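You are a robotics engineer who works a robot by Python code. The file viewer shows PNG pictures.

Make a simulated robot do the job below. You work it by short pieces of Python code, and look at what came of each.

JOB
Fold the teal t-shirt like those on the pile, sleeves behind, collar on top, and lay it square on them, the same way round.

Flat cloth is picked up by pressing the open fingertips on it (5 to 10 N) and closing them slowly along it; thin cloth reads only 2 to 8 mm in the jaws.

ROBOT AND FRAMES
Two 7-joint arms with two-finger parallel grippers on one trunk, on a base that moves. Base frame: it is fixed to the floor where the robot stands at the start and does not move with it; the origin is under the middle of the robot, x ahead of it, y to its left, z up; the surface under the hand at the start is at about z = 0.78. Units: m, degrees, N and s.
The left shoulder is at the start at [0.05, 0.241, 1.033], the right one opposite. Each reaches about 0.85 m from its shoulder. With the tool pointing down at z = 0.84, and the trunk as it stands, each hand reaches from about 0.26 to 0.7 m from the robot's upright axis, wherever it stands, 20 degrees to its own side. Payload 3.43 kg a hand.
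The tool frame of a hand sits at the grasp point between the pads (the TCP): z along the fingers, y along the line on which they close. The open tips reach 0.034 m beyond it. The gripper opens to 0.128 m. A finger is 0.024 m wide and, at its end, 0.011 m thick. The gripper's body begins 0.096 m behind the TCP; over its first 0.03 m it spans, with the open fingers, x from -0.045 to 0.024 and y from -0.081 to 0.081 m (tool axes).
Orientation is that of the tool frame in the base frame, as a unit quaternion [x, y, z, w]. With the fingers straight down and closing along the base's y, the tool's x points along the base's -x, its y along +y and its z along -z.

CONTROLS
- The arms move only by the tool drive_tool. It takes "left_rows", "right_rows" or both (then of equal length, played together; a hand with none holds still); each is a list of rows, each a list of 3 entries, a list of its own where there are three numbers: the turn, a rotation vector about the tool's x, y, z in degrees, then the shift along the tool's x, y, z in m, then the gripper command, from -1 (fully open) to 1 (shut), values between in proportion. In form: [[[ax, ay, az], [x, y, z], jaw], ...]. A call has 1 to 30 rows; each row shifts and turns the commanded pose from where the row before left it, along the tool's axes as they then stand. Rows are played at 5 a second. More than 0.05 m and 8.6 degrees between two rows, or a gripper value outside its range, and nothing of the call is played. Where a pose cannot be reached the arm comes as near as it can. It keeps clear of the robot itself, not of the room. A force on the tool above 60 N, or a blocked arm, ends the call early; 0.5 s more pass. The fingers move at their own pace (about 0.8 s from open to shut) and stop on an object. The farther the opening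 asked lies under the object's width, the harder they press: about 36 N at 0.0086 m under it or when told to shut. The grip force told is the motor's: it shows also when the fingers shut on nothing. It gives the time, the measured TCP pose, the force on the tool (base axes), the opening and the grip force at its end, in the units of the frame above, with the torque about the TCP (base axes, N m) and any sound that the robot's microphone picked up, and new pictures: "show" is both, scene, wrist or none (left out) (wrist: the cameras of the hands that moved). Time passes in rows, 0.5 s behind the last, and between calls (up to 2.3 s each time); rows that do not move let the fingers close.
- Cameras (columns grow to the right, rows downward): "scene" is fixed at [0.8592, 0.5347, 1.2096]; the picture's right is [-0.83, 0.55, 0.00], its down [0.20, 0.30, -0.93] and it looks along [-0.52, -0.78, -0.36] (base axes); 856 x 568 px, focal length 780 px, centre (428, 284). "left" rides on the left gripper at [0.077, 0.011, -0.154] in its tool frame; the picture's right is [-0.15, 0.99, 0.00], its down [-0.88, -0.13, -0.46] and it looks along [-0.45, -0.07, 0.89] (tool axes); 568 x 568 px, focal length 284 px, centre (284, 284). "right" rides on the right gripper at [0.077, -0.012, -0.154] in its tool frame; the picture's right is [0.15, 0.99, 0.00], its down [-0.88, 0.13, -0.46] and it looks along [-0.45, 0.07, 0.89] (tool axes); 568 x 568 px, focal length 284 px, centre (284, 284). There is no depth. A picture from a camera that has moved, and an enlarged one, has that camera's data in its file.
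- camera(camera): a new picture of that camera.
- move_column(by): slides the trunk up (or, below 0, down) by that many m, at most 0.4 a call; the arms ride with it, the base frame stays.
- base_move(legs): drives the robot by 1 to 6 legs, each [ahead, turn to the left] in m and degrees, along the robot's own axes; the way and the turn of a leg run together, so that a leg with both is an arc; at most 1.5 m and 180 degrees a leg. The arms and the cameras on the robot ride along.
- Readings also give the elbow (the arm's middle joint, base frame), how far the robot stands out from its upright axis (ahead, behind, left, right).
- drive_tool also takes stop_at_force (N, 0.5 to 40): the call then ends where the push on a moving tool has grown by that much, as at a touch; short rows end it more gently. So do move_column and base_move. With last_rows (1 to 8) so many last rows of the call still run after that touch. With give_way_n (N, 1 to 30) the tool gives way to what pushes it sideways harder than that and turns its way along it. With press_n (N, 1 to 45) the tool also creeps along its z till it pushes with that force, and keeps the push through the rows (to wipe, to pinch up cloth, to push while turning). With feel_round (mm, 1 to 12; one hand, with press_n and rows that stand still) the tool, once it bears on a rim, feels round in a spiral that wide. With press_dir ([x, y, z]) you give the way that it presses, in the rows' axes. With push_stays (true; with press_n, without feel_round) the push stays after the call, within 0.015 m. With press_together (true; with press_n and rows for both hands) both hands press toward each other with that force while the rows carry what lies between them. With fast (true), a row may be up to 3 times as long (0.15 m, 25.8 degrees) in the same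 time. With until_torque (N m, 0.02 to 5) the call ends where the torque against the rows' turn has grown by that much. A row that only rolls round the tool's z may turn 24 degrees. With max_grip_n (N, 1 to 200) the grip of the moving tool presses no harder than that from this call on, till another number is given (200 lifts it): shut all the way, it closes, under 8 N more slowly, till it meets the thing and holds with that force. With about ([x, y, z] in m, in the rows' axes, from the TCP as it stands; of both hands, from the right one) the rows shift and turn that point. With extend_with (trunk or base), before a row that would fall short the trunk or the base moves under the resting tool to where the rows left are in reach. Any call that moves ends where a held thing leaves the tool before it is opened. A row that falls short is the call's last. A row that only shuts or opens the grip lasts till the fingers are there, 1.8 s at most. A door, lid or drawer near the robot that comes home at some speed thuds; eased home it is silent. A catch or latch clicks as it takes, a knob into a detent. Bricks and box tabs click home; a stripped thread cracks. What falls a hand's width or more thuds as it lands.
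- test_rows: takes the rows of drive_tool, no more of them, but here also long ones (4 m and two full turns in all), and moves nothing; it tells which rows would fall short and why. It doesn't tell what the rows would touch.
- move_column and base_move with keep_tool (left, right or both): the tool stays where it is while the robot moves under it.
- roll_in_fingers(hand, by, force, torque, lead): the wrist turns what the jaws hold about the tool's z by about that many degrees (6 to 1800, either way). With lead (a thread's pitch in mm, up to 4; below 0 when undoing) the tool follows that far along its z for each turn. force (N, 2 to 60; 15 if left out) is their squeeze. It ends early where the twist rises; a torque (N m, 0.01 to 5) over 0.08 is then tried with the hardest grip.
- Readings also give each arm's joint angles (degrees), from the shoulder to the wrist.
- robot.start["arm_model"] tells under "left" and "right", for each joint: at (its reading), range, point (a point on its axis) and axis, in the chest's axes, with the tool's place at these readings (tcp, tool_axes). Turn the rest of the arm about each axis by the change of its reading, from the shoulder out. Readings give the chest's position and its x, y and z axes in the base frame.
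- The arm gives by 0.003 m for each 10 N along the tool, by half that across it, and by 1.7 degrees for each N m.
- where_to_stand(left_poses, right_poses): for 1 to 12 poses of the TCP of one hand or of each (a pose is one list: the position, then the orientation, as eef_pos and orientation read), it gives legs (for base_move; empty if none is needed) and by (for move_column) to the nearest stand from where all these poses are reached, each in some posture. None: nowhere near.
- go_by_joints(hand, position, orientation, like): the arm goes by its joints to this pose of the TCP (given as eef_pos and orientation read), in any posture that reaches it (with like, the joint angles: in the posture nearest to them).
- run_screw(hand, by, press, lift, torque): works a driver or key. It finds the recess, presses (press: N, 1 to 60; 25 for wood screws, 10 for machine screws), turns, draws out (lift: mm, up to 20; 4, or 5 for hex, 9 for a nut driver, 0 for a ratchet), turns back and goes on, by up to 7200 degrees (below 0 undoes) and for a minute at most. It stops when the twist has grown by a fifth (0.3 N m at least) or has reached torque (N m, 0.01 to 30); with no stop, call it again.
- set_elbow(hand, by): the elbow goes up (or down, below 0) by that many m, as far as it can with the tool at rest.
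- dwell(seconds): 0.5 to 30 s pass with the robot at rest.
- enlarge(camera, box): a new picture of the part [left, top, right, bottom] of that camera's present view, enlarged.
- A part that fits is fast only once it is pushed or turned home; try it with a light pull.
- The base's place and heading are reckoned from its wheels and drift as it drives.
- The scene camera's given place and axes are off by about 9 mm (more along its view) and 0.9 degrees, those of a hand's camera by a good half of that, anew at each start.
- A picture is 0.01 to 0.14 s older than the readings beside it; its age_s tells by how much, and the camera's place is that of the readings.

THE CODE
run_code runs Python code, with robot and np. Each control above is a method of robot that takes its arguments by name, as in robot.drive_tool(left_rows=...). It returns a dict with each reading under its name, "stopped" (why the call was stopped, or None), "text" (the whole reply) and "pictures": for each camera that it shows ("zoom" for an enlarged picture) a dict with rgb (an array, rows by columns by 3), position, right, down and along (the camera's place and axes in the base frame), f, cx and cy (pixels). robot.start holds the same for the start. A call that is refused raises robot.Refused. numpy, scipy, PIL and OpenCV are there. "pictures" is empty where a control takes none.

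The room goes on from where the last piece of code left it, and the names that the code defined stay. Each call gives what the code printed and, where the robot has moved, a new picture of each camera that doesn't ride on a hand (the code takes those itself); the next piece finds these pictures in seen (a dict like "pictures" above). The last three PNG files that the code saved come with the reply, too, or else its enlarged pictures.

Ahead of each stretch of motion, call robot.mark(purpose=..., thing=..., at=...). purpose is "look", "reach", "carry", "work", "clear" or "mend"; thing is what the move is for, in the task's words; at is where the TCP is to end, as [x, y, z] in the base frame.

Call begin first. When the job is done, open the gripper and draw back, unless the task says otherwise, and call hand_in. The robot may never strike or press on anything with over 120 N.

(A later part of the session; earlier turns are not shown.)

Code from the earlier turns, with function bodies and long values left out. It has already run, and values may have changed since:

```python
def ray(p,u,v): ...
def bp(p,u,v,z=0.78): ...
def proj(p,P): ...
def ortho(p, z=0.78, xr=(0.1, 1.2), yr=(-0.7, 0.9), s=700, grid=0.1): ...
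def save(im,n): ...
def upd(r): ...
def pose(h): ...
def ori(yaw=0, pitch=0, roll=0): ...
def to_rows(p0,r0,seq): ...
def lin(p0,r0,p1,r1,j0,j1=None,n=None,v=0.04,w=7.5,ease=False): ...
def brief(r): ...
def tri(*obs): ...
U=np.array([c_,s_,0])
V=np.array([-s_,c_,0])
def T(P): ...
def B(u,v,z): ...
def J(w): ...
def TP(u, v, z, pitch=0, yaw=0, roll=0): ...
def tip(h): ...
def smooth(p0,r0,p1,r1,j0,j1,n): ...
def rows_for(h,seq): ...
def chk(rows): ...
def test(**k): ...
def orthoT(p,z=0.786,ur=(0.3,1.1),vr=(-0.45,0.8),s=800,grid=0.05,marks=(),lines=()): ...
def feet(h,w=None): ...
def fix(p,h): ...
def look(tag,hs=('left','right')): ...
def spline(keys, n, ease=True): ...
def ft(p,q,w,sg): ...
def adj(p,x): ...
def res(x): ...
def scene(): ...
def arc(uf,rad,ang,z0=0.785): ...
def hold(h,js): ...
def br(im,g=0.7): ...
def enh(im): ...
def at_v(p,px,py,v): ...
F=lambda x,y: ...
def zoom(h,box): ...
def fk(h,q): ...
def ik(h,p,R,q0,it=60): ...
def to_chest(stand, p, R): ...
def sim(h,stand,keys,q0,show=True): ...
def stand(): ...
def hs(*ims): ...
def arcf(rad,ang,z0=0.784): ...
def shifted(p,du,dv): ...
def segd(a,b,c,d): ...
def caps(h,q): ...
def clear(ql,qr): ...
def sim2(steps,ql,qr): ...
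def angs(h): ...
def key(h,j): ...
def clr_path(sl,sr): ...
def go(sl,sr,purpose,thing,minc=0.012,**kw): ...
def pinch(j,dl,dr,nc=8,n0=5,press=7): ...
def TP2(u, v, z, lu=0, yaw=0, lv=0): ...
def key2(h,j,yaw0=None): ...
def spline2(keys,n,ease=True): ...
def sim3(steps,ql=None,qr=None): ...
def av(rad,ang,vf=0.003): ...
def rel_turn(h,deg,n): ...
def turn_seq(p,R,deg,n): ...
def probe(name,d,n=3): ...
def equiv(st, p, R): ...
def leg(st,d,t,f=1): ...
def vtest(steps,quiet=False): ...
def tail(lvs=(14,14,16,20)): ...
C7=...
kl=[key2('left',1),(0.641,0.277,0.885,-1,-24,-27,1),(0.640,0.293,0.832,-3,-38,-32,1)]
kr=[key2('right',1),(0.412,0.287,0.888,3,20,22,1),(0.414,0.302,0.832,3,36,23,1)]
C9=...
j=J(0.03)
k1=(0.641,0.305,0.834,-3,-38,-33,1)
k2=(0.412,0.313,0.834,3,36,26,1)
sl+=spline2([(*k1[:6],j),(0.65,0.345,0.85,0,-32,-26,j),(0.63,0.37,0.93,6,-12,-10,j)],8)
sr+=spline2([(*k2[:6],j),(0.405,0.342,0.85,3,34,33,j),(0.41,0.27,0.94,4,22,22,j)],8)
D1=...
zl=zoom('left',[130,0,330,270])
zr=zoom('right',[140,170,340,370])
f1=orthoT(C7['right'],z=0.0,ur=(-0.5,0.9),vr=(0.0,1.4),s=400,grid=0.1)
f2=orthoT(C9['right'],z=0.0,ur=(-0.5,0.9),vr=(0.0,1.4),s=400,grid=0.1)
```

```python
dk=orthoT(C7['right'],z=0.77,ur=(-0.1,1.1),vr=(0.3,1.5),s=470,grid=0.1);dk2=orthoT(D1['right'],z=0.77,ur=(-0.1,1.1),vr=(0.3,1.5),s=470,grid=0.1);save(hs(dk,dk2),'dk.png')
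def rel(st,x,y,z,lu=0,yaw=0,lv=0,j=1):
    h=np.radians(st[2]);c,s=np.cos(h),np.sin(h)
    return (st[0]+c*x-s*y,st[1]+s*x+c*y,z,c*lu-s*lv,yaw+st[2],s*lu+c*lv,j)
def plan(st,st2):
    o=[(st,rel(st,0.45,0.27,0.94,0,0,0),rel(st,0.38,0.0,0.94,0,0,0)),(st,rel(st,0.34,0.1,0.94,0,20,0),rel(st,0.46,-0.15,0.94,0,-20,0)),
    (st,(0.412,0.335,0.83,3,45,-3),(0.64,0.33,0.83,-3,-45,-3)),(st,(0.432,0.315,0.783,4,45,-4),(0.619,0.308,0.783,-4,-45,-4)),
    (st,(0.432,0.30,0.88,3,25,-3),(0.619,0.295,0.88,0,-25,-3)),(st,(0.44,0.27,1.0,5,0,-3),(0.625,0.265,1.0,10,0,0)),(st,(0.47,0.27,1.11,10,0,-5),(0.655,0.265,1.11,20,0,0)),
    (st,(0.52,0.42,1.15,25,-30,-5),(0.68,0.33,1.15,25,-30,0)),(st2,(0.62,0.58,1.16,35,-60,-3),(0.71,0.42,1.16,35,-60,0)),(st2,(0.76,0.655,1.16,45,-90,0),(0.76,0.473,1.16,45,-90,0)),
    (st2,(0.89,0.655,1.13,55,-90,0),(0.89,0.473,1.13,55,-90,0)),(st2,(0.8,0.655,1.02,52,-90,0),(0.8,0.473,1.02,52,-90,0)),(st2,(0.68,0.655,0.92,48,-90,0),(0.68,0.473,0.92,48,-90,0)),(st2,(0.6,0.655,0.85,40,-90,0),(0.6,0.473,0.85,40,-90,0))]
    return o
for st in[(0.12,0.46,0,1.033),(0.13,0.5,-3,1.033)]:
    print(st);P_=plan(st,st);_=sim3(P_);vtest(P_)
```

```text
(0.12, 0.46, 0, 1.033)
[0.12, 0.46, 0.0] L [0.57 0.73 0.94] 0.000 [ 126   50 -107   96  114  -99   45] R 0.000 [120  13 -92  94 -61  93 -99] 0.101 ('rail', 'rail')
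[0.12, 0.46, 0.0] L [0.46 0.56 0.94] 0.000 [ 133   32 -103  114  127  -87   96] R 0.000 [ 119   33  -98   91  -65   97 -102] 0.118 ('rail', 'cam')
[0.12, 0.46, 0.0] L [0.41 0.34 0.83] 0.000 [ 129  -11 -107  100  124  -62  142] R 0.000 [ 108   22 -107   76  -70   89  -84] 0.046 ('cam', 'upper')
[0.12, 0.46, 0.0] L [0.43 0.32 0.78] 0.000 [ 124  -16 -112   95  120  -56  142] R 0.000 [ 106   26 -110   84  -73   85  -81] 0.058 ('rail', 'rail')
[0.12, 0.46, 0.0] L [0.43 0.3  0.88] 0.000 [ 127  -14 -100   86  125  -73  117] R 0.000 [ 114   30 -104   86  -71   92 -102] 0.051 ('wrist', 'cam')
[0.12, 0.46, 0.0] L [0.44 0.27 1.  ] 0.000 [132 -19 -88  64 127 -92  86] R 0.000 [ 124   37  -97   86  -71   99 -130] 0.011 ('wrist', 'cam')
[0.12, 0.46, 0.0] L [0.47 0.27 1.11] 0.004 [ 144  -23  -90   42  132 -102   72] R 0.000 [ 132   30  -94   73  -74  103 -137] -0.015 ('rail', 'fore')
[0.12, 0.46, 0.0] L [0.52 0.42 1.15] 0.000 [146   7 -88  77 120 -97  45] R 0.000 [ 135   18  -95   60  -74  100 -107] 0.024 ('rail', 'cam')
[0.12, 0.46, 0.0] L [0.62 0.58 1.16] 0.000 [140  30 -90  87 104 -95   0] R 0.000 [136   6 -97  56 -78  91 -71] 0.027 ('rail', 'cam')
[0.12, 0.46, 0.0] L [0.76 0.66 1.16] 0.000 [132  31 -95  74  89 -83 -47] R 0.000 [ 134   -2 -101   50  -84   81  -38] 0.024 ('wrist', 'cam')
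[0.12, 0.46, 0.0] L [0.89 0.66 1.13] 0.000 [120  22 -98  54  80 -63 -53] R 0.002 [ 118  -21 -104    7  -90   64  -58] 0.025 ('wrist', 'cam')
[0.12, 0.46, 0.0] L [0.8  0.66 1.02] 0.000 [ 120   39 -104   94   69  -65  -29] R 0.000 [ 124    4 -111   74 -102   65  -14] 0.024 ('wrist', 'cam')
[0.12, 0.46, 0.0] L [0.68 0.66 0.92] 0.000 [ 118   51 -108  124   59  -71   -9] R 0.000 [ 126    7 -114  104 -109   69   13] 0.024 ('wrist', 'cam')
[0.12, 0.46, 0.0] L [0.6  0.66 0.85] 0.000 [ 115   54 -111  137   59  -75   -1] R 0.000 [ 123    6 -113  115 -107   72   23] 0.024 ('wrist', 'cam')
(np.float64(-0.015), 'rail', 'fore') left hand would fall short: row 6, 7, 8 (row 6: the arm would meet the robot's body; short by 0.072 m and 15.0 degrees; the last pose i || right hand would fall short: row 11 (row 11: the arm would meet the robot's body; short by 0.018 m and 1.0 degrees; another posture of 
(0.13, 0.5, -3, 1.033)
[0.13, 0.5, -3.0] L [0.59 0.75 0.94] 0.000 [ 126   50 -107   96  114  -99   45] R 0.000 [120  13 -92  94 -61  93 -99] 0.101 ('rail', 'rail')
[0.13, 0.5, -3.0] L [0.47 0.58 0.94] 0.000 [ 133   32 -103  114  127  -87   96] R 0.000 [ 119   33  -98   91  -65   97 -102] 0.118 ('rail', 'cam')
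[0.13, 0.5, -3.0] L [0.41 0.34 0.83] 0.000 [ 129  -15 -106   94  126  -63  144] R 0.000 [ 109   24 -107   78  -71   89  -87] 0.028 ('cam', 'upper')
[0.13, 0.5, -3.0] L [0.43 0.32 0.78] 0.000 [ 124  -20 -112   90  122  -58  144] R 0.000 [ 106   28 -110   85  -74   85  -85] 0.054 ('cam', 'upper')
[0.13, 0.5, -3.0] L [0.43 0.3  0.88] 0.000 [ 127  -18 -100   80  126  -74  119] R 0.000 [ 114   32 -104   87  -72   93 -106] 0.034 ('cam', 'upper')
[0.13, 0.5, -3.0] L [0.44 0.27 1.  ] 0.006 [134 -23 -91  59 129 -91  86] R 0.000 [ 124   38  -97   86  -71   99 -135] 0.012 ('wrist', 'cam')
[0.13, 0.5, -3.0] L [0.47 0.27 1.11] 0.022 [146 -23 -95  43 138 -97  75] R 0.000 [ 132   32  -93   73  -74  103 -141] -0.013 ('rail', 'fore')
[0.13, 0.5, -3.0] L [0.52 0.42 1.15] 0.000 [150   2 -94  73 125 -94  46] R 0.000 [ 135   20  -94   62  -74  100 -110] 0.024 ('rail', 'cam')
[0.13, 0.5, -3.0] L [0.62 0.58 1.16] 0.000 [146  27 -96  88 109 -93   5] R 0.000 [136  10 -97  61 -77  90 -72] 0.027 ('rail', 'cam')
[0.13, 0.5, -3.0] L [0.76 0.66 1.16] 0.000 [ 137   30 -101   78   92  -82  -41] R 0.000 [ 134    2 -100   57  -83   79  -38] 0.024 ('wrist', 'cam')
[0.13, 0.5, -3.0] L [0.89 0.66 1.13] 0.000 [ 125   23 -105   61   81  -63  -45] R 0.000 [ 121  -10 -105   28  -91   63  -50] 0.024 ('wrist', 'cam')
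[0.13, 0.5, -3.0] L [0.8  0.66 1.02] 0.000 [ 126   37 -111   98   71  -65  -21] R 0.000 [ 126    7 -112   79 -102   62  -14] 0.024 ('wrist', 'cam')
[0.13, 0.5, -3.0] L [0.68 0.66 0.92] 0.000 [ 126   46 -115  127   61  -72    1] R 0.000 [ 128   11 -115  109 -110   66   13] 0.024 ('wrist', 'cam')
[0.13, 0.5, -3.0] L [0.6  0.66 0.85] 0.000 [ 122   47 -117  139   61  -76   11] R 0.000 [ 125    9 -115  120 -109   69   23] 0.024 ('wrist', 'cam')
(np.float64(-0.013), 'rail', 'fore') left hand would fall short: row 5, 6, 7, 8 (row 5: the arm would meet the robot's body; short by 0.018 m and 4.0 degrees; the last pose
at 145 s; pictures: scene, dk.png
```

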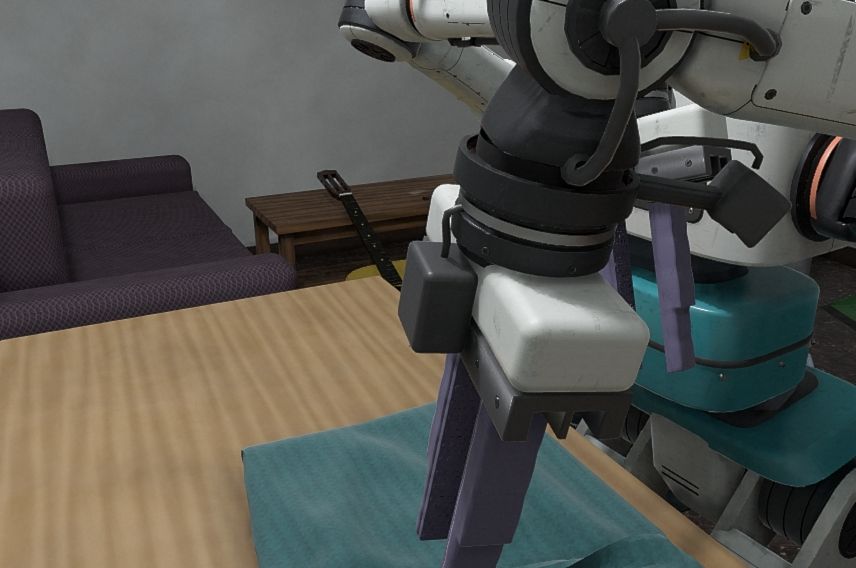

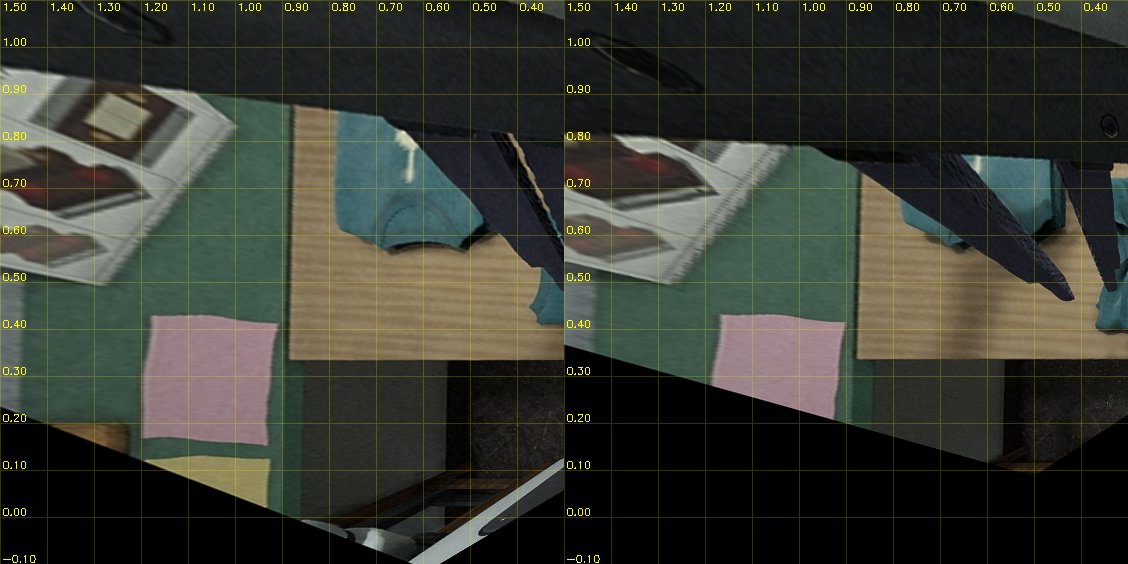

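```python
A=stand();Pk=leg(A,0,44)
def ride(h,st):
    k=key2(h,1);A=stand();hh=np.radians(A[2]);c,s=np.cos(hh),np.sin(hh);du,dv=k[0]-A[0],k[1]-A[1]
    return rel(st,c*du+s*dv,-s*du+c*dv,k[2],c*k[3]+s*k[5],k[4]-A[2],-s*k[3]+c*k[5])
steps=[(leg(A,0,44,f),ride('left',leg(A,0,44,f)),key2('right',1)) for f in(0.25,0.5,0.75,1)]
steps+=[(Pk,(0.33,0.47,0.92,0,38,0),(0.56,0.28,0.92,0,-10,8)),(Pk,(0.412,0.335,0.83,3,45,-3),(0.64,0.33,0.83,-3,-45,-3)),(Pk,(0.432,0.315,0.783,4,45,-4),(0.619,0.308,0.783,-4,-45,-4)),
 (Pk,(0.432,0.30,0.88,3,25,0),(0.619,0.295,0.88,0,-25,3)),(Pk,(0.432,0.27,1.0,3,0,10),(0.619,0.265,1.0,3,0,15)),(Pk,(0.432,0.25,1.12,3,0,20),(0.619,0.245,1.12,5,0,25)),
 (Pk,rel(Pk,0.43,0.09,1.17,25,-90,0),rel(Pk,0.43,-0.095,1.17,25,-90,0))]
Pl=(0.15,0.56,0,1.033)
steps+=[(Pl,*x[1:]) for x in plan(Pl,Pl)[-5:]]
_=sim3(steps);vtest(steps)
```

```text
[0.1, 0.01, 17.1] L [0.55 0.46 0.93] 0.000 [ 116   45 -104   69  113  -92    6] R 0.000 [119   3 -89  97 -73  70 -89] 0.155 ('rail', 'rail')
[0.1, 0.01, 28.1] L [0.46 0.54 0.93] 0.000 [ 116   45 -104   69  113  -92    6] R 0.000 [121  15 -92 106 -74  70 -80] 0.18 ('rail', 'rail')
[0.1, 0.01, 39.1] L [0.35 0.6  0.93] 0.000 [ 116   45 -104   69  113  -92    6] R 0.000 [124  26 -94 115 -75  72 -72] 0.23 ('rail', 'rail')
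[0.1, 0.01, 50.1] L [0.23 0.64 0.93] 0.000 [ 116   45 -104   69  113  -92    6] R 0.000 [127  38 -96 124 -75  76 -65] 0.295 ('rail', 'rail')
[0.1, 0.01, 50.1] L [0.33 0.47 0.92] 0.000 [ 119   24 -105   82  116  -92   42] R 0.000 [ 121   40 -105   93  -68   86  -69] 0.14 ('rail', 'cam')
[0.1, 0.01, 50.1] L [0.41 0.34 0.83] 0.000 [ 112    8 -106   86  115  -76   67] R 0.000 [ 107   22 -113   54  -66   90  -56] 0.093 ('rail', 'rail')
[0.1, 0.01, 50.1] L [0.43 0.32 0.78] 0.000 [ 107    4 -108   84  111  -71   69] R 0.000 [ 105   26 -114   66  -67   84  -51] 0.058 ('rail', 'rail')
[0.1, 0.01, 50.1] L [0.43 0.3  0.88] 0.000 [ 116    1 -100   81  115  -83   51] R 0.000 [ 116   35 -110   78  -69   87  -65] 0.049 ('wrist', 'cam')
[0.1, 0.01, 50.1] L [0.43 0.27 1.  ] 0.000 [128  -7 -91  70 117 -99  28] R 0.000 [ 127   45 -102   87  -68   91  -88] 0.031 ('wrist', 'cam')
[0.1, 0.01, 50.1] L [0.43 0.25 1.12] 0.000 [ 142  -21  -88   44  116 -114   16] R 0.000 [137  47 -97  81 -65  97 -91] 0.025 ('wrist', 'cam')
[0.1, 0.01, 50.1] L [0.31 0.4  1.17] 0.000 [ 139   21  -80   81  110 -111  -24] R 0.000 [151  22 -98  82 -58 100 -30] 0.027 ('wrist', 'cam')
[0.15, 0.56, 0.0] L [0.76 0.66 1.16] 0.000 [130  20 -88  75  85 -89 -35] R 0.000 [ 141   18 -106   74  -81   78  -35] 0.024 ('wrist', 'cam')
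[0.15, 0.56, 0.0] L [0.89 0.66 1.13] 0.000 [120  13 -93  59  73 -70 -41] R 0.000 [ 128   10 -111   58  -92   61  -39] 0.024 ('wrist', 'cam')
[0.15, 0.56, 0.0] L [0.8  0.66 1.02] 0.000 [117  27 -98  95  66 -74 -17] R 0.000 [ 132   21 -117   94 -103   61  -11] 0.024 ('wrist', 'cam')
[0.15, 0.56, 0.0] L [0.68 0.66 0.92] 0.000 [ 115   33 -101  124   60  -82    5] R 0.000 [ 133   25 -120  123 -113   66   14] 0.024 ('wrist', 'cam')
[0.15, 0.56, 0.0] L [0.6  0.66 0.85] 0.000 [ 110   31 -103  135   61  -86   16] R 0.000 [ 130   23 -120  134 -113   69   26] 0.024 ('wrist', 'cam')
(np.float64(0.024), 'wrist', 'cam') left hand would fall short: row 10 (row 10: the arm would meet the robot's body; short by 0.051 m and 4.0 degrees; the last pose is in
at 145 s; pictures: scene
```

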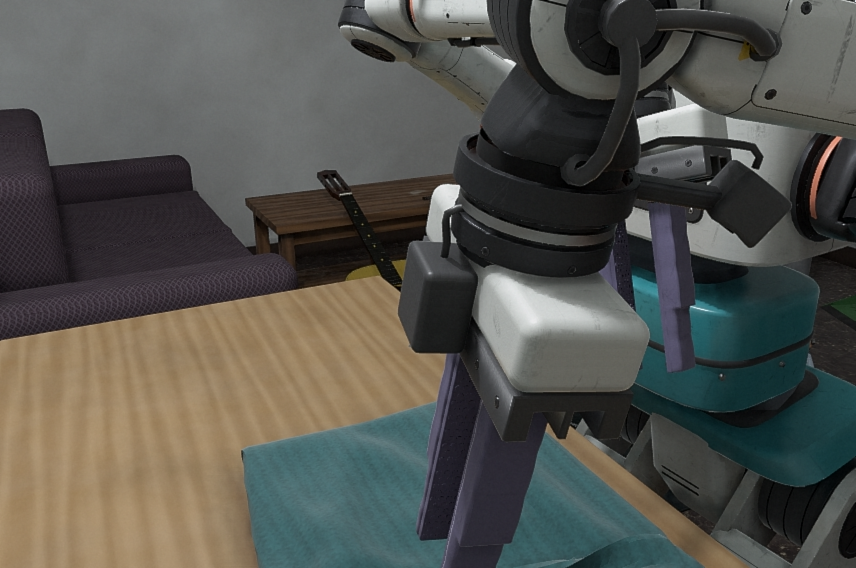

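```python
robot.mark(purpose='reach',thing='shoulders of the folded teal t-shirt',at=TP2(0.412,0.335,0.85)[0].tolist())
r=upd(robot.base_move(legs=[[0.0,40]],keep_tool='right'));print(r['text'][-40:]);print(stand(),np.round(key2('left',1),3),np.round(key2('right',1),3))
D2=look('d2')
j3=J(0.066)
kl=[key2('left',J(0.03)),(0.335,0.47,0.92,0,38,0,J(0.05)),(0.412,0.335,0.86,3,45,-3,j3)]
kr=[key2('right',J(0.03)),(0.56,0.28,0.92,0,-12,9,J(0.05)),(0.638,0.328,0.86,-2,-45,-2,j3)]
if go(spline2(kl,13),spline2(kr,13),'reach','shoulders of the folded teal t-shirt'):
    D3=look('d3')
    i1=orthoT(D3['left'],z=0.79,ur=(0.3,0.57),vr=(0.17,0.47),s=1800,lines=feet('left'))
    i2=orthoT(D3['right'],z=0.79,ur=(0.5,0.77),vr=(0.17,0.47),s=1800,lines=feet('right'))
    save(enh(hs(i1,i2)),'o.png')
```

```text
6357, 0.7719, -0.0001], [0.0, 0.0, 1.0]]
(np.float64(0.1028), np.float64(0.0137), 47.2, np.float64(1.0339)) [ 0.269  0.628  0.93  11.177 29.045 -3.799  1.   ] [ 0.406  0.274  0.94   3.871 22.72  22.32   1.   ]
(13, np.float64(2.8), np.float64(0.032)) (13, np.float64(7.0), np.float64(0.028)) (np.float64(0.075), 'rail', 'cam')
every row is in reach
stopped None t 154.5
left [0.4513, 0.279, 0.8943] [-0.32, 0.947, -0.036, 0.012] F [-0.9, 2.0, -0.7] open 0.0648 gf 0.1 q [113.5, 12.6, -102.7, 87.7, 114.8, -80.2, 68.9] elb [0.177, 0.435, 1.152]
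right [0.6772, 0.2422, 0.8931] [0.442, 0.897, -0.025, -0.013] F [0.7, -3.6, 1.8] open 0.066 gf 0.1 q [107.7, 16.6, -109.9, 49.2, -65.9, 93.1, -58.3] elb [0.564, -0.024, 1.119]
[0.4122 0.3344 0.8604] [0.6378 0.3283 0.8592]
at 154 s; pictures: scene, d2.png, d3.png, o.png
```

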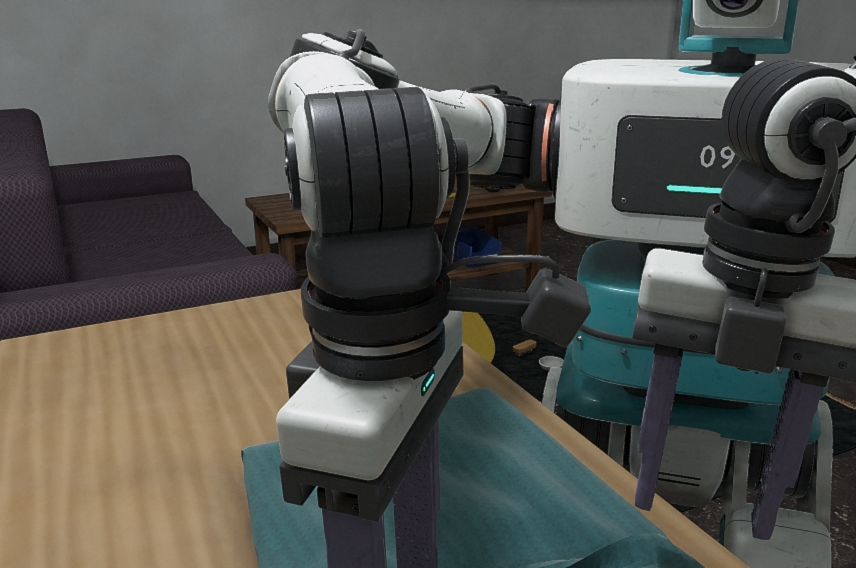

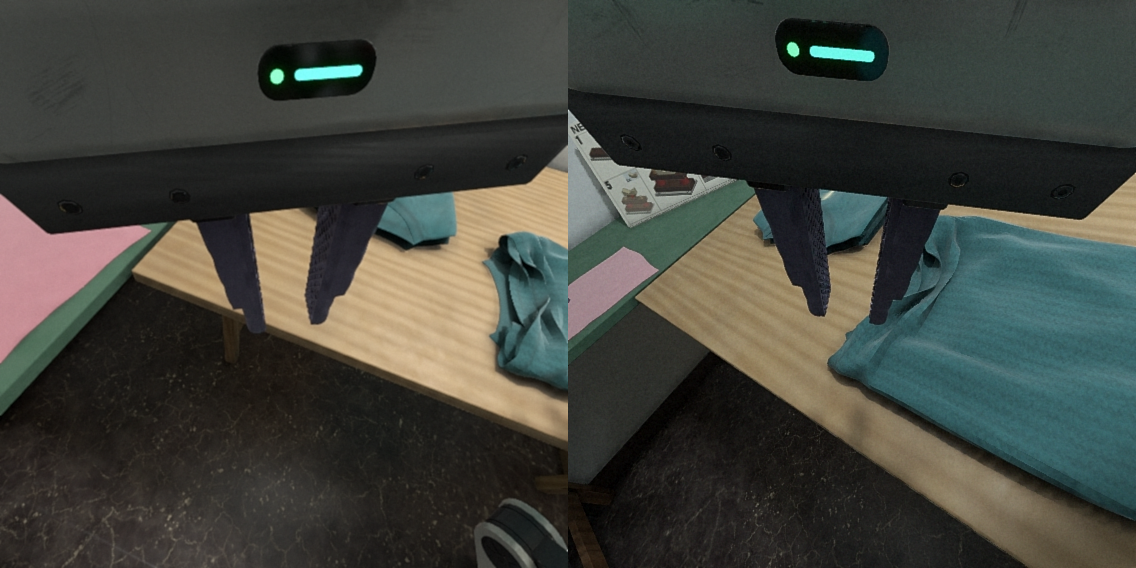

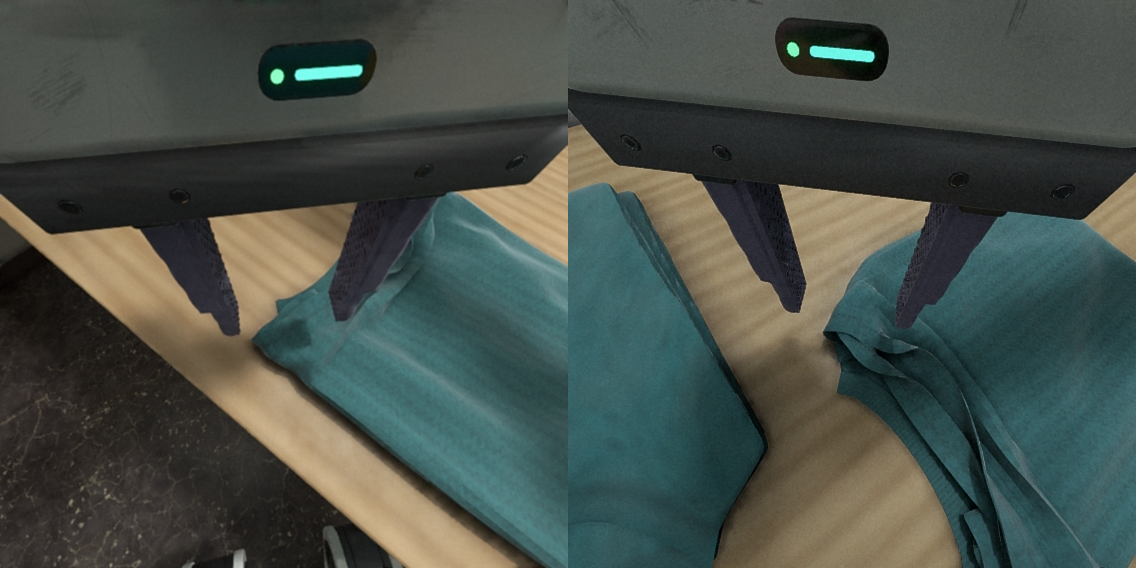

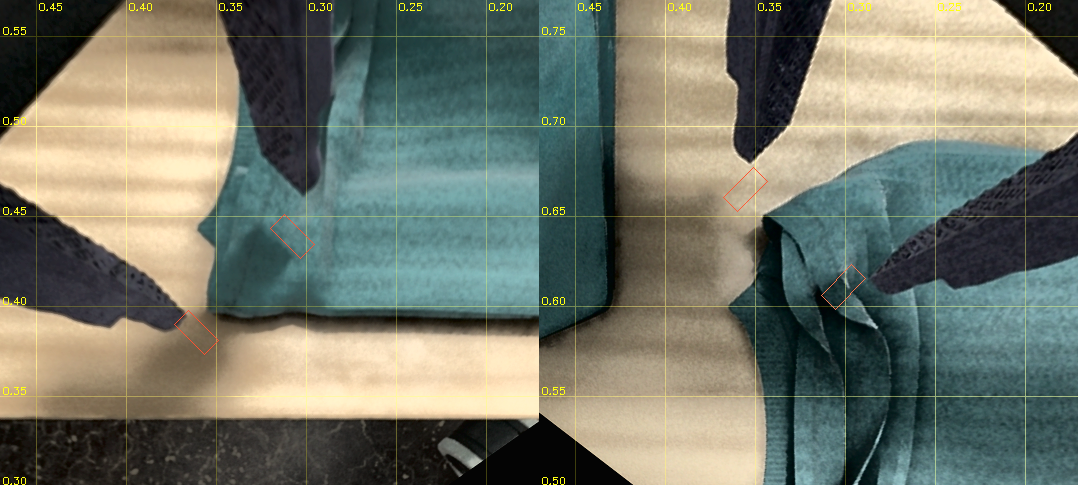

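```python
sl=spline2([key2('left',j3),(0.411,0.335,0.796,5,45,-5,j3)],5);sr=spline2([key2('right',j3),(0.638,0.328,0.796,-5,-45,-5,j3)],5)
if go(sl,sr,'reach','shoulders of the folded teal t-shirt'):
    pinch(j3,(U-V)*0.707*0.026,(-U-V)*0.707*0.026,nc=14,n0=7,press=8)
    zl=zoom('left',[164,130,404,370]);zr=zoom('right',[164,130,404,370])
    save(enh(np.hstack([zl['rgb'][::-1,::-1],zr['rgb'][::-1,::-1]])),'d4.png')
```

```text
(5, np.float64(0.7), np.float64(0.016)) (5, np.float64(1.0), np.float64(0.016)) (np.float64(0.091), 'rail', 'rail')
every row is in reach
stopped None t 155.9
left [0.4489, 0.2813, 0.8288] [-0.318, 0.946, -0.058, 0.021] F [-0.8, 0.7, 1.7] open 0.0648 gf 0.0 q [107.6, 15.0, -106.8, 92.3, 109.3, -71.1, 70.1] elb [0.175, 0.451, 1.121]
right [0.679, 0.2429, 0.8305] [0.441, 0.896, -0.051, -0.023] F [-0.7, -0.7, 2.2] open 0.066 gf 0.1 q [100.8, 14.5, -110.8, 44.8, -66.8, 90.7, -60.6] elb [0.566, -0.009, 1.084]
[0.4108 0.3353 0.7951] [0.6383 0.3278 0.7967]
stopped None t 162.2
left [0.4645, 0.2605, 0.8214] [-0.318, 0.946, -0.058, 0.023] F [-2.8, 2.6, 6.9] open 0.0062 gf 7.4 q [106.1, 10.6, -106.1, 89.2, 108.3, -70.8, 71.8] elb [0.195, 0.436, 1.114]
right [0.6582, 0.2273, 0.8188] [0.445, 0.894, -0.049, -0.025] F [3.2, -0.4, 8.9] open 0.0088 gf 16.3 q [101.8, 20.3, -110.8, 58.0, -67.7, 87.1, -53.6] elb [0.579, -0.038, 1.088]
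[0.4291 0.3168 0.7877] [0.6197 0.3098 0.785 ]
at 162 s; pictures: scene, d4.png
```

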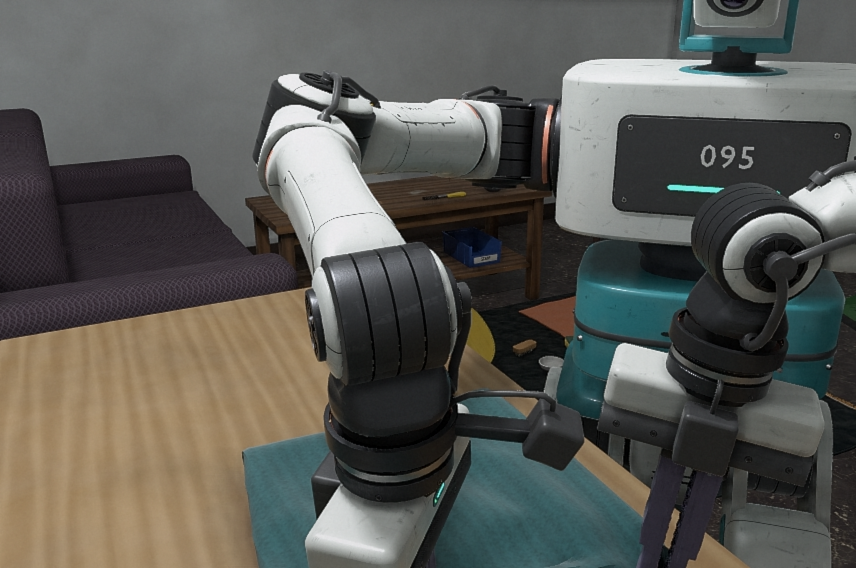

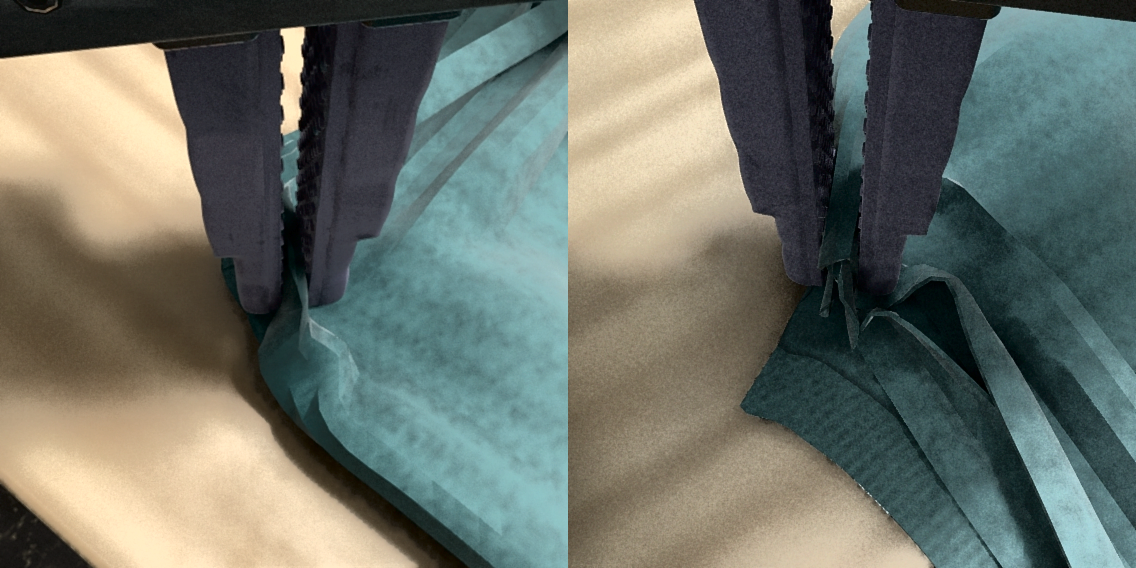

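```python
kl=[key2('left',1),(0.428,0.312,0.85,3,32,-2,1)];kr=[key2('right',1),(0.622,0.306,0.85,-2,-32,-1,1)]
if go(spline2(kl,5),spline2(kr,5),'carry','folded teal t-shirt'):
    D5=look('d5')
    zl=zoom('left',[144,110,424,390]);zr=zoom('right',[144,60,424,340])
    save(enh(np.hstack([zl['rgb'][::-1,::-1],zr['rgb'][::-1,::-1]])),'d5z.png')
```

```text
(5, np.float64(3.3), np.float64(0.016)) (5, np.float64(3.5), np.float64(0.016)) (np.float64(0.067), 'rail', 'rail')
every row is in reach
stopped None t 163.7
left [0.4644, 0.2537, 0.8806] [-0.213, 0.977, -0.026, 0.016] F [-0.3, -0.3, -0.2] open 0.0058 gf 6.2 q [110.5, 8.0, -100.7, 85.6, 111.5, -80.9, 59.7] elb [0.199, 0.421, 1.139]
right [0.6574, 0.2209, 0.8808] [0.337, 0.941, -0.015, -0.016] F [1.8, -2.7, 0.6] open 0.0085 gf 16.1 q [108.0, 24.4, -107.5, 64.6, -69.0, 89.9, -63.7] elb [0.58, -0.063, 1.118]
[0.4284 0.3116 0.8467] [0.6211 0.3051 0.8468]
at 164 s; pictures: scene, d5.png, d5z.png
```

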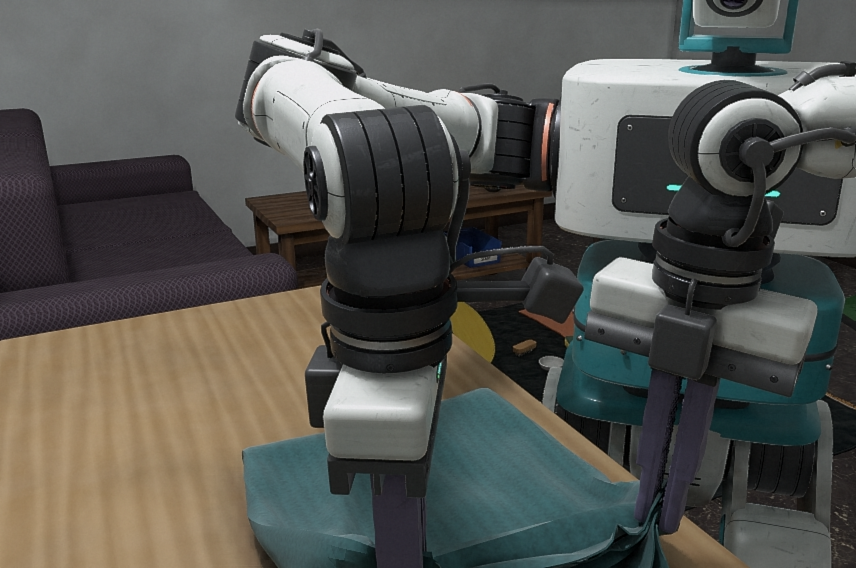

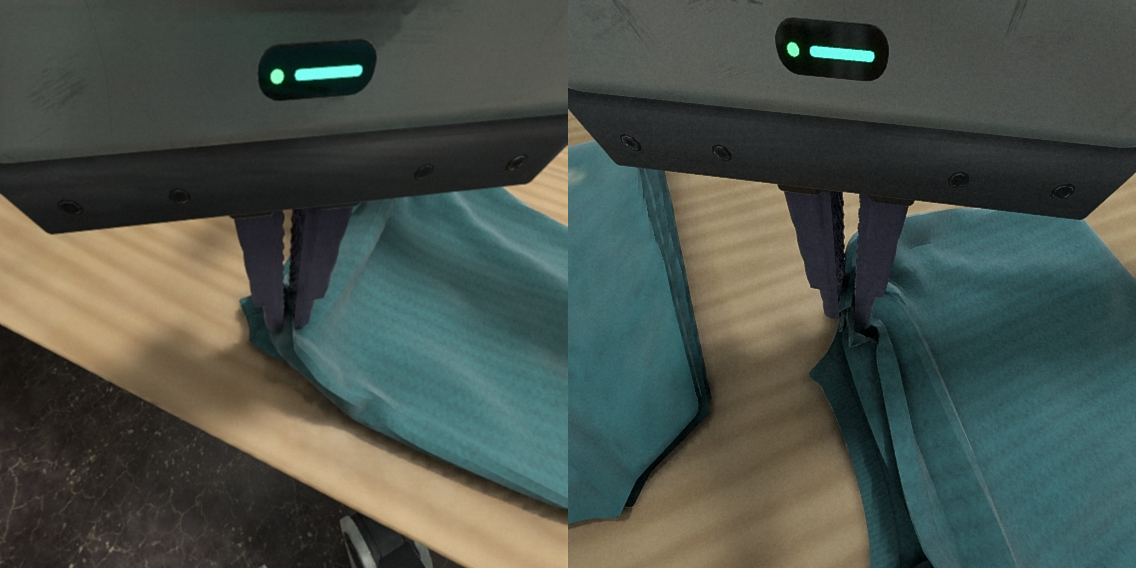

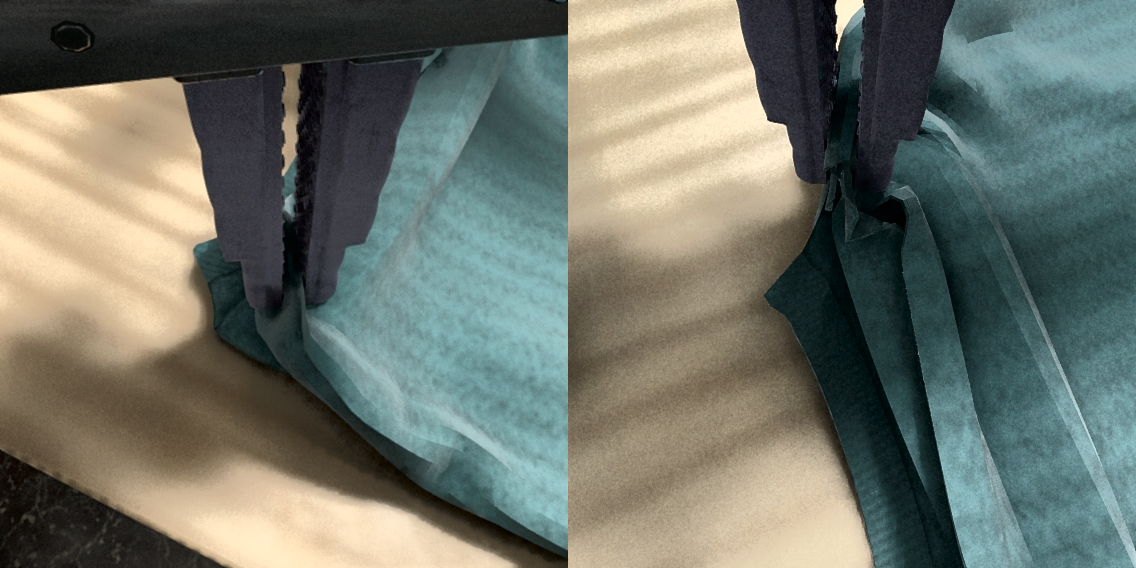

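```python
for nm,px in{'corner':(216,336),'collar tip':(196,246),'side':(280,368)}.items():print(nm,T(bp(zl,*F(*px),0.784)).round(3))
i1=orthoT(D5['left'],z=0.784,ur=(0.3,0.57),vr=(0.17,0.47),s=1800,lines=feet('left'));save(enh(br(i1)),'o.png')
```

```text
corner [0.413 0.335 0.784]
collar tip [0.448 0.363 0.784]
side [0.412 0.303 0.784]
at 164 s; pictures: o.png
```

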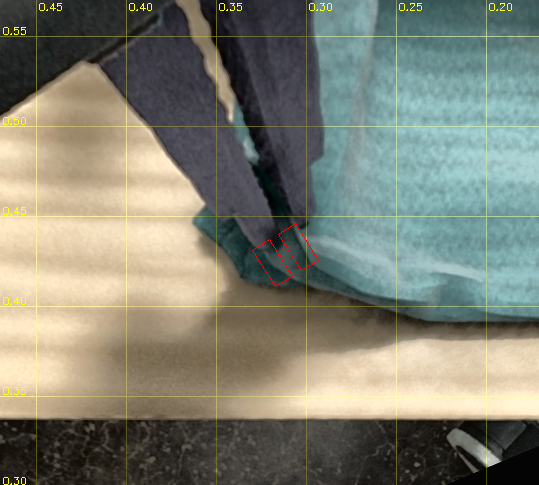

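```python
YW=55;e_in=np.array([np.sin(np.radians(YW)),-np.cos(np.radians(YW))]);Pin=np.array([0.446,0.312])
def kin(w,th,zin,jw):
    c=Pin-e_in*(w/2)*np.cos(np.radians(th))
    return (c[0],c[1],zin-(w/2)*np.sin(np.radians(th)),th*e_in[0],YW,th*e_in[1],jw)
sl=spline2([key2('left',1),kin(0.006,3,0.7915,1)],6)
ws=np.linspace(0.006,0.062,8)
for i in range(1,9):
    w=ws[i-1];k=kin(w,3+5*max(0,(i-4)/4),0.7915+0.003*max(0,(i-4)/4),J(ws[min(i,7)]));sl.append((*TP2(*k[:6]),k[6]))
k=kin(0.062,9,0.7945,J(0.062));sl.append((*TP2(*k[:6]),k[6]))
a=rows_for('left',sl);print(chk(a))
if test(left_rows=a):
    robot.mark(purpose='mend',thing='near shoulder of the folded teal t-shirt',at=sl[-1][0].tolist())
    r=upd(robot.drive_tool(left_rows=a));brief(r);print(np.round(key2('left',1),4))
    zl=zoom('left',[164,130,404,370]);save(enh(br(zl['rgb'][::-1,::-1])),'d6.png')
```

```text
(15, np.float64(4.6), np.float64(0.012))
every row is in reach
stopped None t 167.9
left [0.4566, 0.2748, 0.8232] [-0.4, 0.913, -0.072, 0.032] F [1.5, 0.1, 1.3] open 0.0617 gf 0.0 q [106.9, 14.8, -106.7, 93.2, 107.3, -68.4, 81.6] elb [0.1771, 0.451, 1.117]
right [0.6574, 0.2208, 0.8804] [0.338, 0.941, -0.015, -0.016] F [2.2, -1.9, 1.8] open 0.0085 gf 16.4 q [108.0, 24.4, -107.5, 64.5, -68.9, 89.9, -63.7] elb [0.58, -0.063, 1.118]
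[ 0.4206  0.3297  0.7896  7.4244 54.918  -5.156   1.    ]
at 168 s; pictures: scene, d6.png
```

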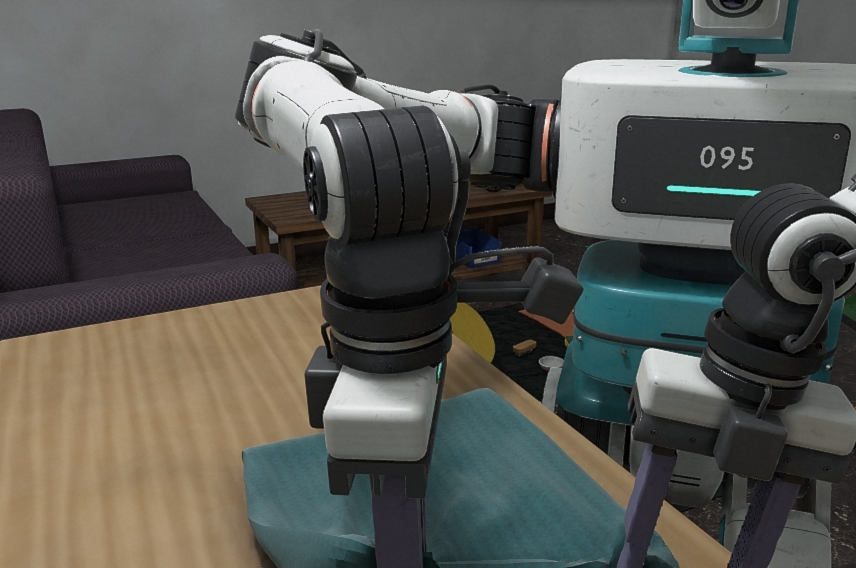

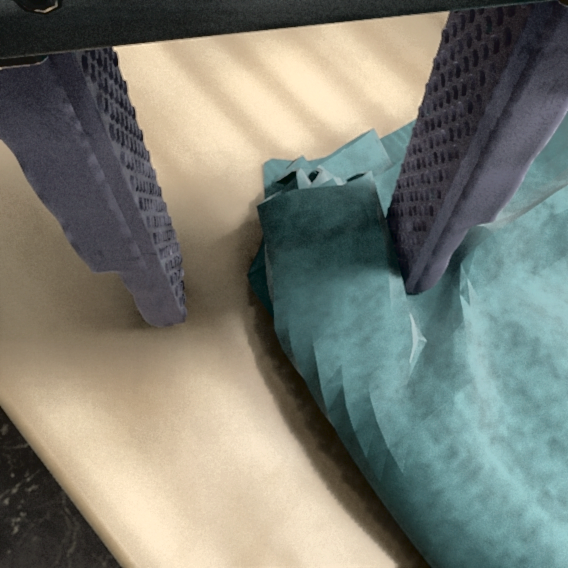

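```python
k0=key2('left',1);zin0=k0[2]+0.031*np.sin(np.radians(9))
def thw(w): return float(np.interp(w,[0.008,0.02,0.03,0.04,0.05,0.062],[18,18,15.5,12.5,10.5,9]))
def extra(w): return max(0,(w+0.006)*np.sin(np.radians(thw(w)))-0.0087)
wc=list(np.linspace(0.062,0,15)[1:])+[0,0,0]
seq=[(*pose('left'),J(0.062))]*6;wp=0.062
for w in wc:
    wa=max(wp,0.010);k=kin(wa,thw(wa),zin0+extra(wa)-extra(0.062),J(w));seq.append((*TP2(*k[:6]),k[6]));wp=w
a=rows_for('left',seq);print(chk(a))
if test(left_rows=a):
    robot.mark(purpose='mend',thing='near shoulder of the folded teal t-shirt',at=seq[-1][0].tolist())
    r=upd(robot.drive_tool(left_rows=a,press_n=8));brief(r);print(np.round(key2('left',1),4))
    zl=zoom('left',[164,130,404,370]);save(enh(br(zl['rgb'][::-1,::-1])),'d7.png')
```

```text
(23, np.float64(1.3), np.float64(0.002))
every row is in reach
stopped None t 177.7
left [0.4736, 0.2594, 0.8194] [-0.397, 0.904, -0.143, 0.064] F [-1.6, 2.1, 7.5] open 0.0082 gf 13.6 q [103.4, 17.7, -104.6, 95.3, 104.5, -60.8, 81.8] elb [0.168, 0.463, 1.098]
right [0.657, 0.2207, 0.8808] [0.338, 0.941, -0.015, -0.016] F [1.2, -1.8, 1.3] open 0.0085 gf 15.9 q [108.0, 24.4, -107.5, 64.5, -68.9, 89.9, -63.7] elb [0.58, -0.063, 1.118]
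[  0.4438   0.3138   0.7871  14.8471  55.0183 -10.2346   1.    ]
at 178 s; pictures: scene, d7.png
```

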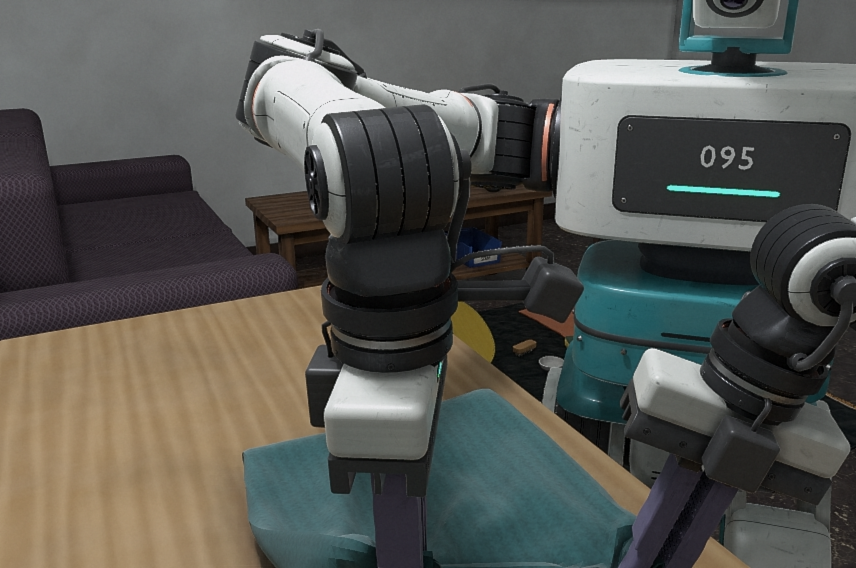

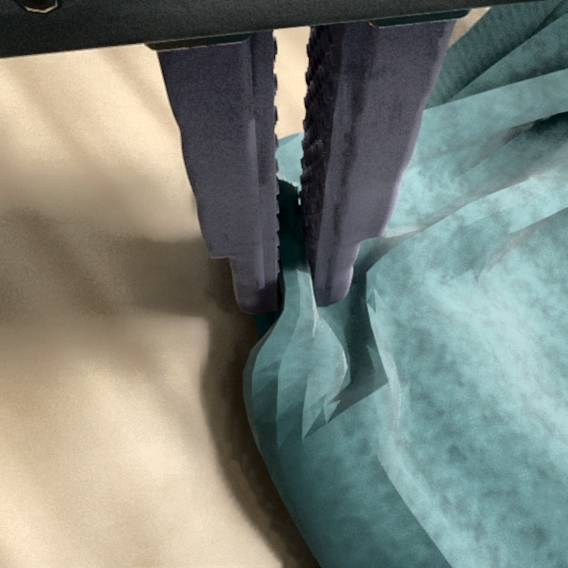

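```python
kl=[key2('left',1),(0.440,0.312,0.88,5,28,-2,1)];kr=[key2('right',1),(0.620,0.305,0.877,-1,-25,0,1)]
if go(spline2(kl,7),spline2(kr,7),'carry','folded teal t-shirt'):
    D8=look('d8')
    zl=zoom('left',[144,110,424,390]);zr=zoom('right',[144,60,424,340])
    save(enh(br(np.hstack([zl['rgb'][::-1,::-1],zr['rgb'][::-1,::-1]]))),'d8z.png')
```

```text
(7, np.float64(5.3), np.float64(0.017)) (7, np.float64(1.3), np.float64(0.005)) (np.float64(0.052), 'wrist', 'cam')
every row is in reach
stopped None t 179.7
left [0.4747, 0.2527, 0.9094] [-0.175, 0.984, -0.029, 0.033] F [1.3, 0.7, -0.2] open 0.0077 gf 11.4 q [112.3, 7.4, -98.3, 83.2, 112.2, -82.7, 54.5] elb [0.198, 0.417, 1.149]
right [0.6565, 0.2207, 0.9106] [0.28, 0.96, -0.002, -0.01] F [0.5, -3.2, -0.3] open 0.0084 gf 15.6 q [110.5, 24.9, -105.7, 65.3, -69.2, 91.9, -69.9] elb [0.578, -0.068, 1.13]
[0.4398 0.3121 0.8755] [0.6209 0.3056 0.8766]
at 180 s; pictures: scene, d8.png, d8z.png
```

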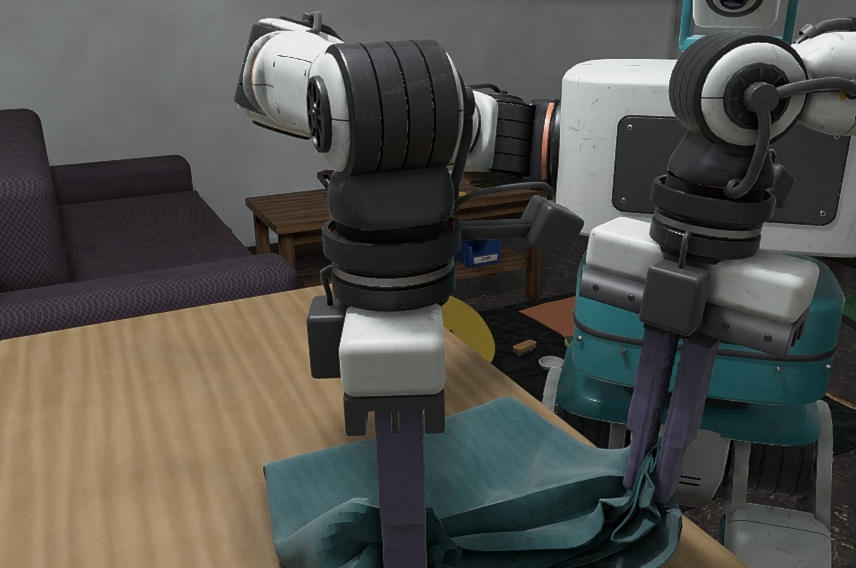

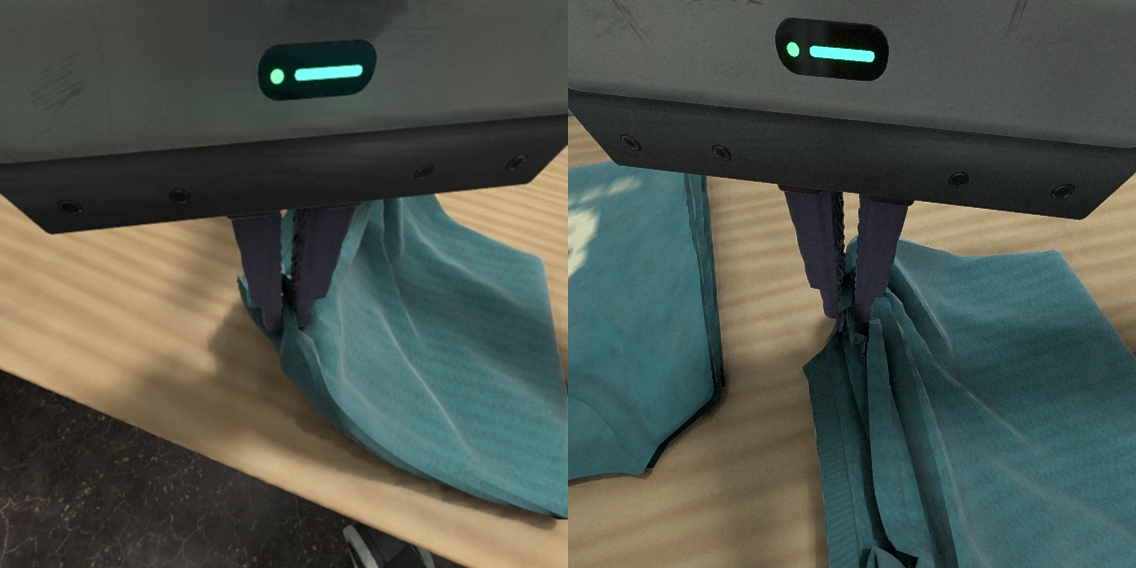

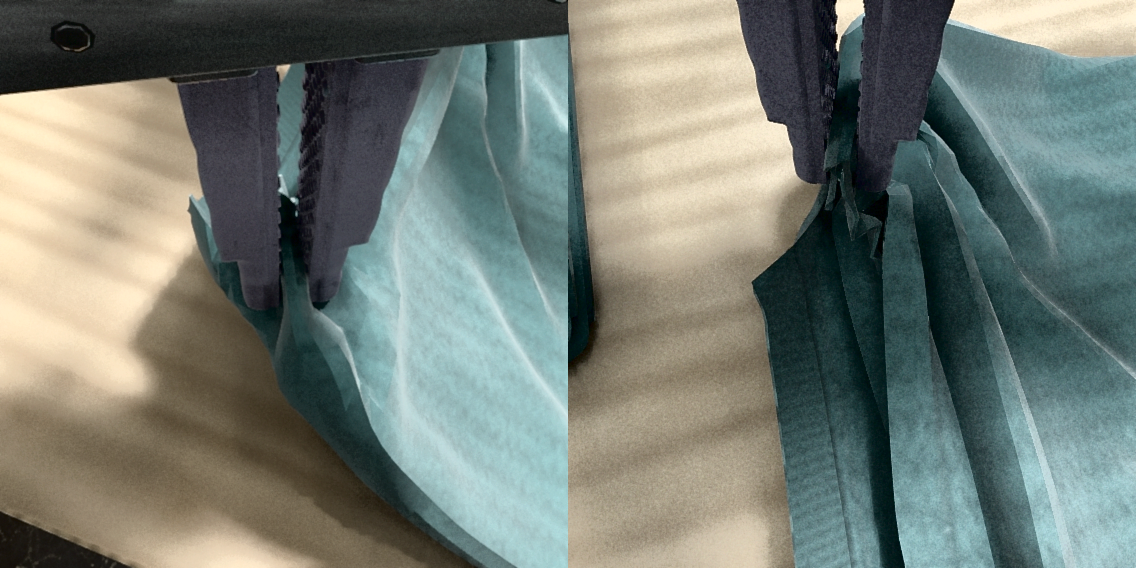

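```python
A=stand()
def pair(cu,cv,z,sep,ang,lean,ywl=0,ywr=0,splay=0):
    # ang: direction the shirt's front faces (table frame); left hand is on its left
    f=np.array([np.cos(np.radians(ang)),np.sin(np.radians(ang))]);s=np.array([-f[1],f[0]]);c=np.array([cu,cv])
    L=c+s*sep/2;R_=c-s*sep/2;ll=f*lean-s*splay;lr=f*lean+s*splay
    return (L[0],L[1],z,ll[0],ang-90+ywl,ll[1],1),(R_[0],R_[1],z,lr[0],ang-90+ywr,lr[1],1)
ks=[(key2('left',1),key2('right',1)),pair(0.527,0.305,0.97,0.19,90,5,12,-12,3),pair(0.505,0.305,1.06,0.196,82,13,2,-2,3),pair(0.455,0.315,1.135,0.198,65,21,0,0,3),pair(0.405,0.335,1.17,0.198,47,27,0,0,3)]
if go(spline2([k[0] for k in ks],20),spline2([k[1] for k in ks],20),'carry','folded teal t-shirt'):
    E1=look('e1')
```

```text
(20, np.float64(5.2), np.float64(0.025)) (20, np.float64(5.2), np.float64(0.026)) (np.float64(0.052), 'wrist', 'cam')
every row is in reach
stopped None t 184.4
left [0.3687, 0.3455, 1.1996] [0.413, 0.879, 0.202, 0.125] F [0.9, -2.1, 1.8] open 0.0074 gf 11.0 q [143.3, 25.6, -88.0, 84.6, 114.0, -102.2, -26.4] elb [0.048, 0.416, 1.265]
right [0.4966, 0.191, 1.2001] [0.414, 0.879, 0.223, 0.077] F [0.2, -2.0, 0.5] open 0.008 gf 14.1 q [147.6, 26.0, -94.3, 84.6, -62.1, 99.0, -28.8] elb [0.491, -0.147, 1.276]
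[0.3317 0.4015 1.1694] [0.4763 0.2675 1.1699]
at 185 s; pictures: scene, e1.png
```

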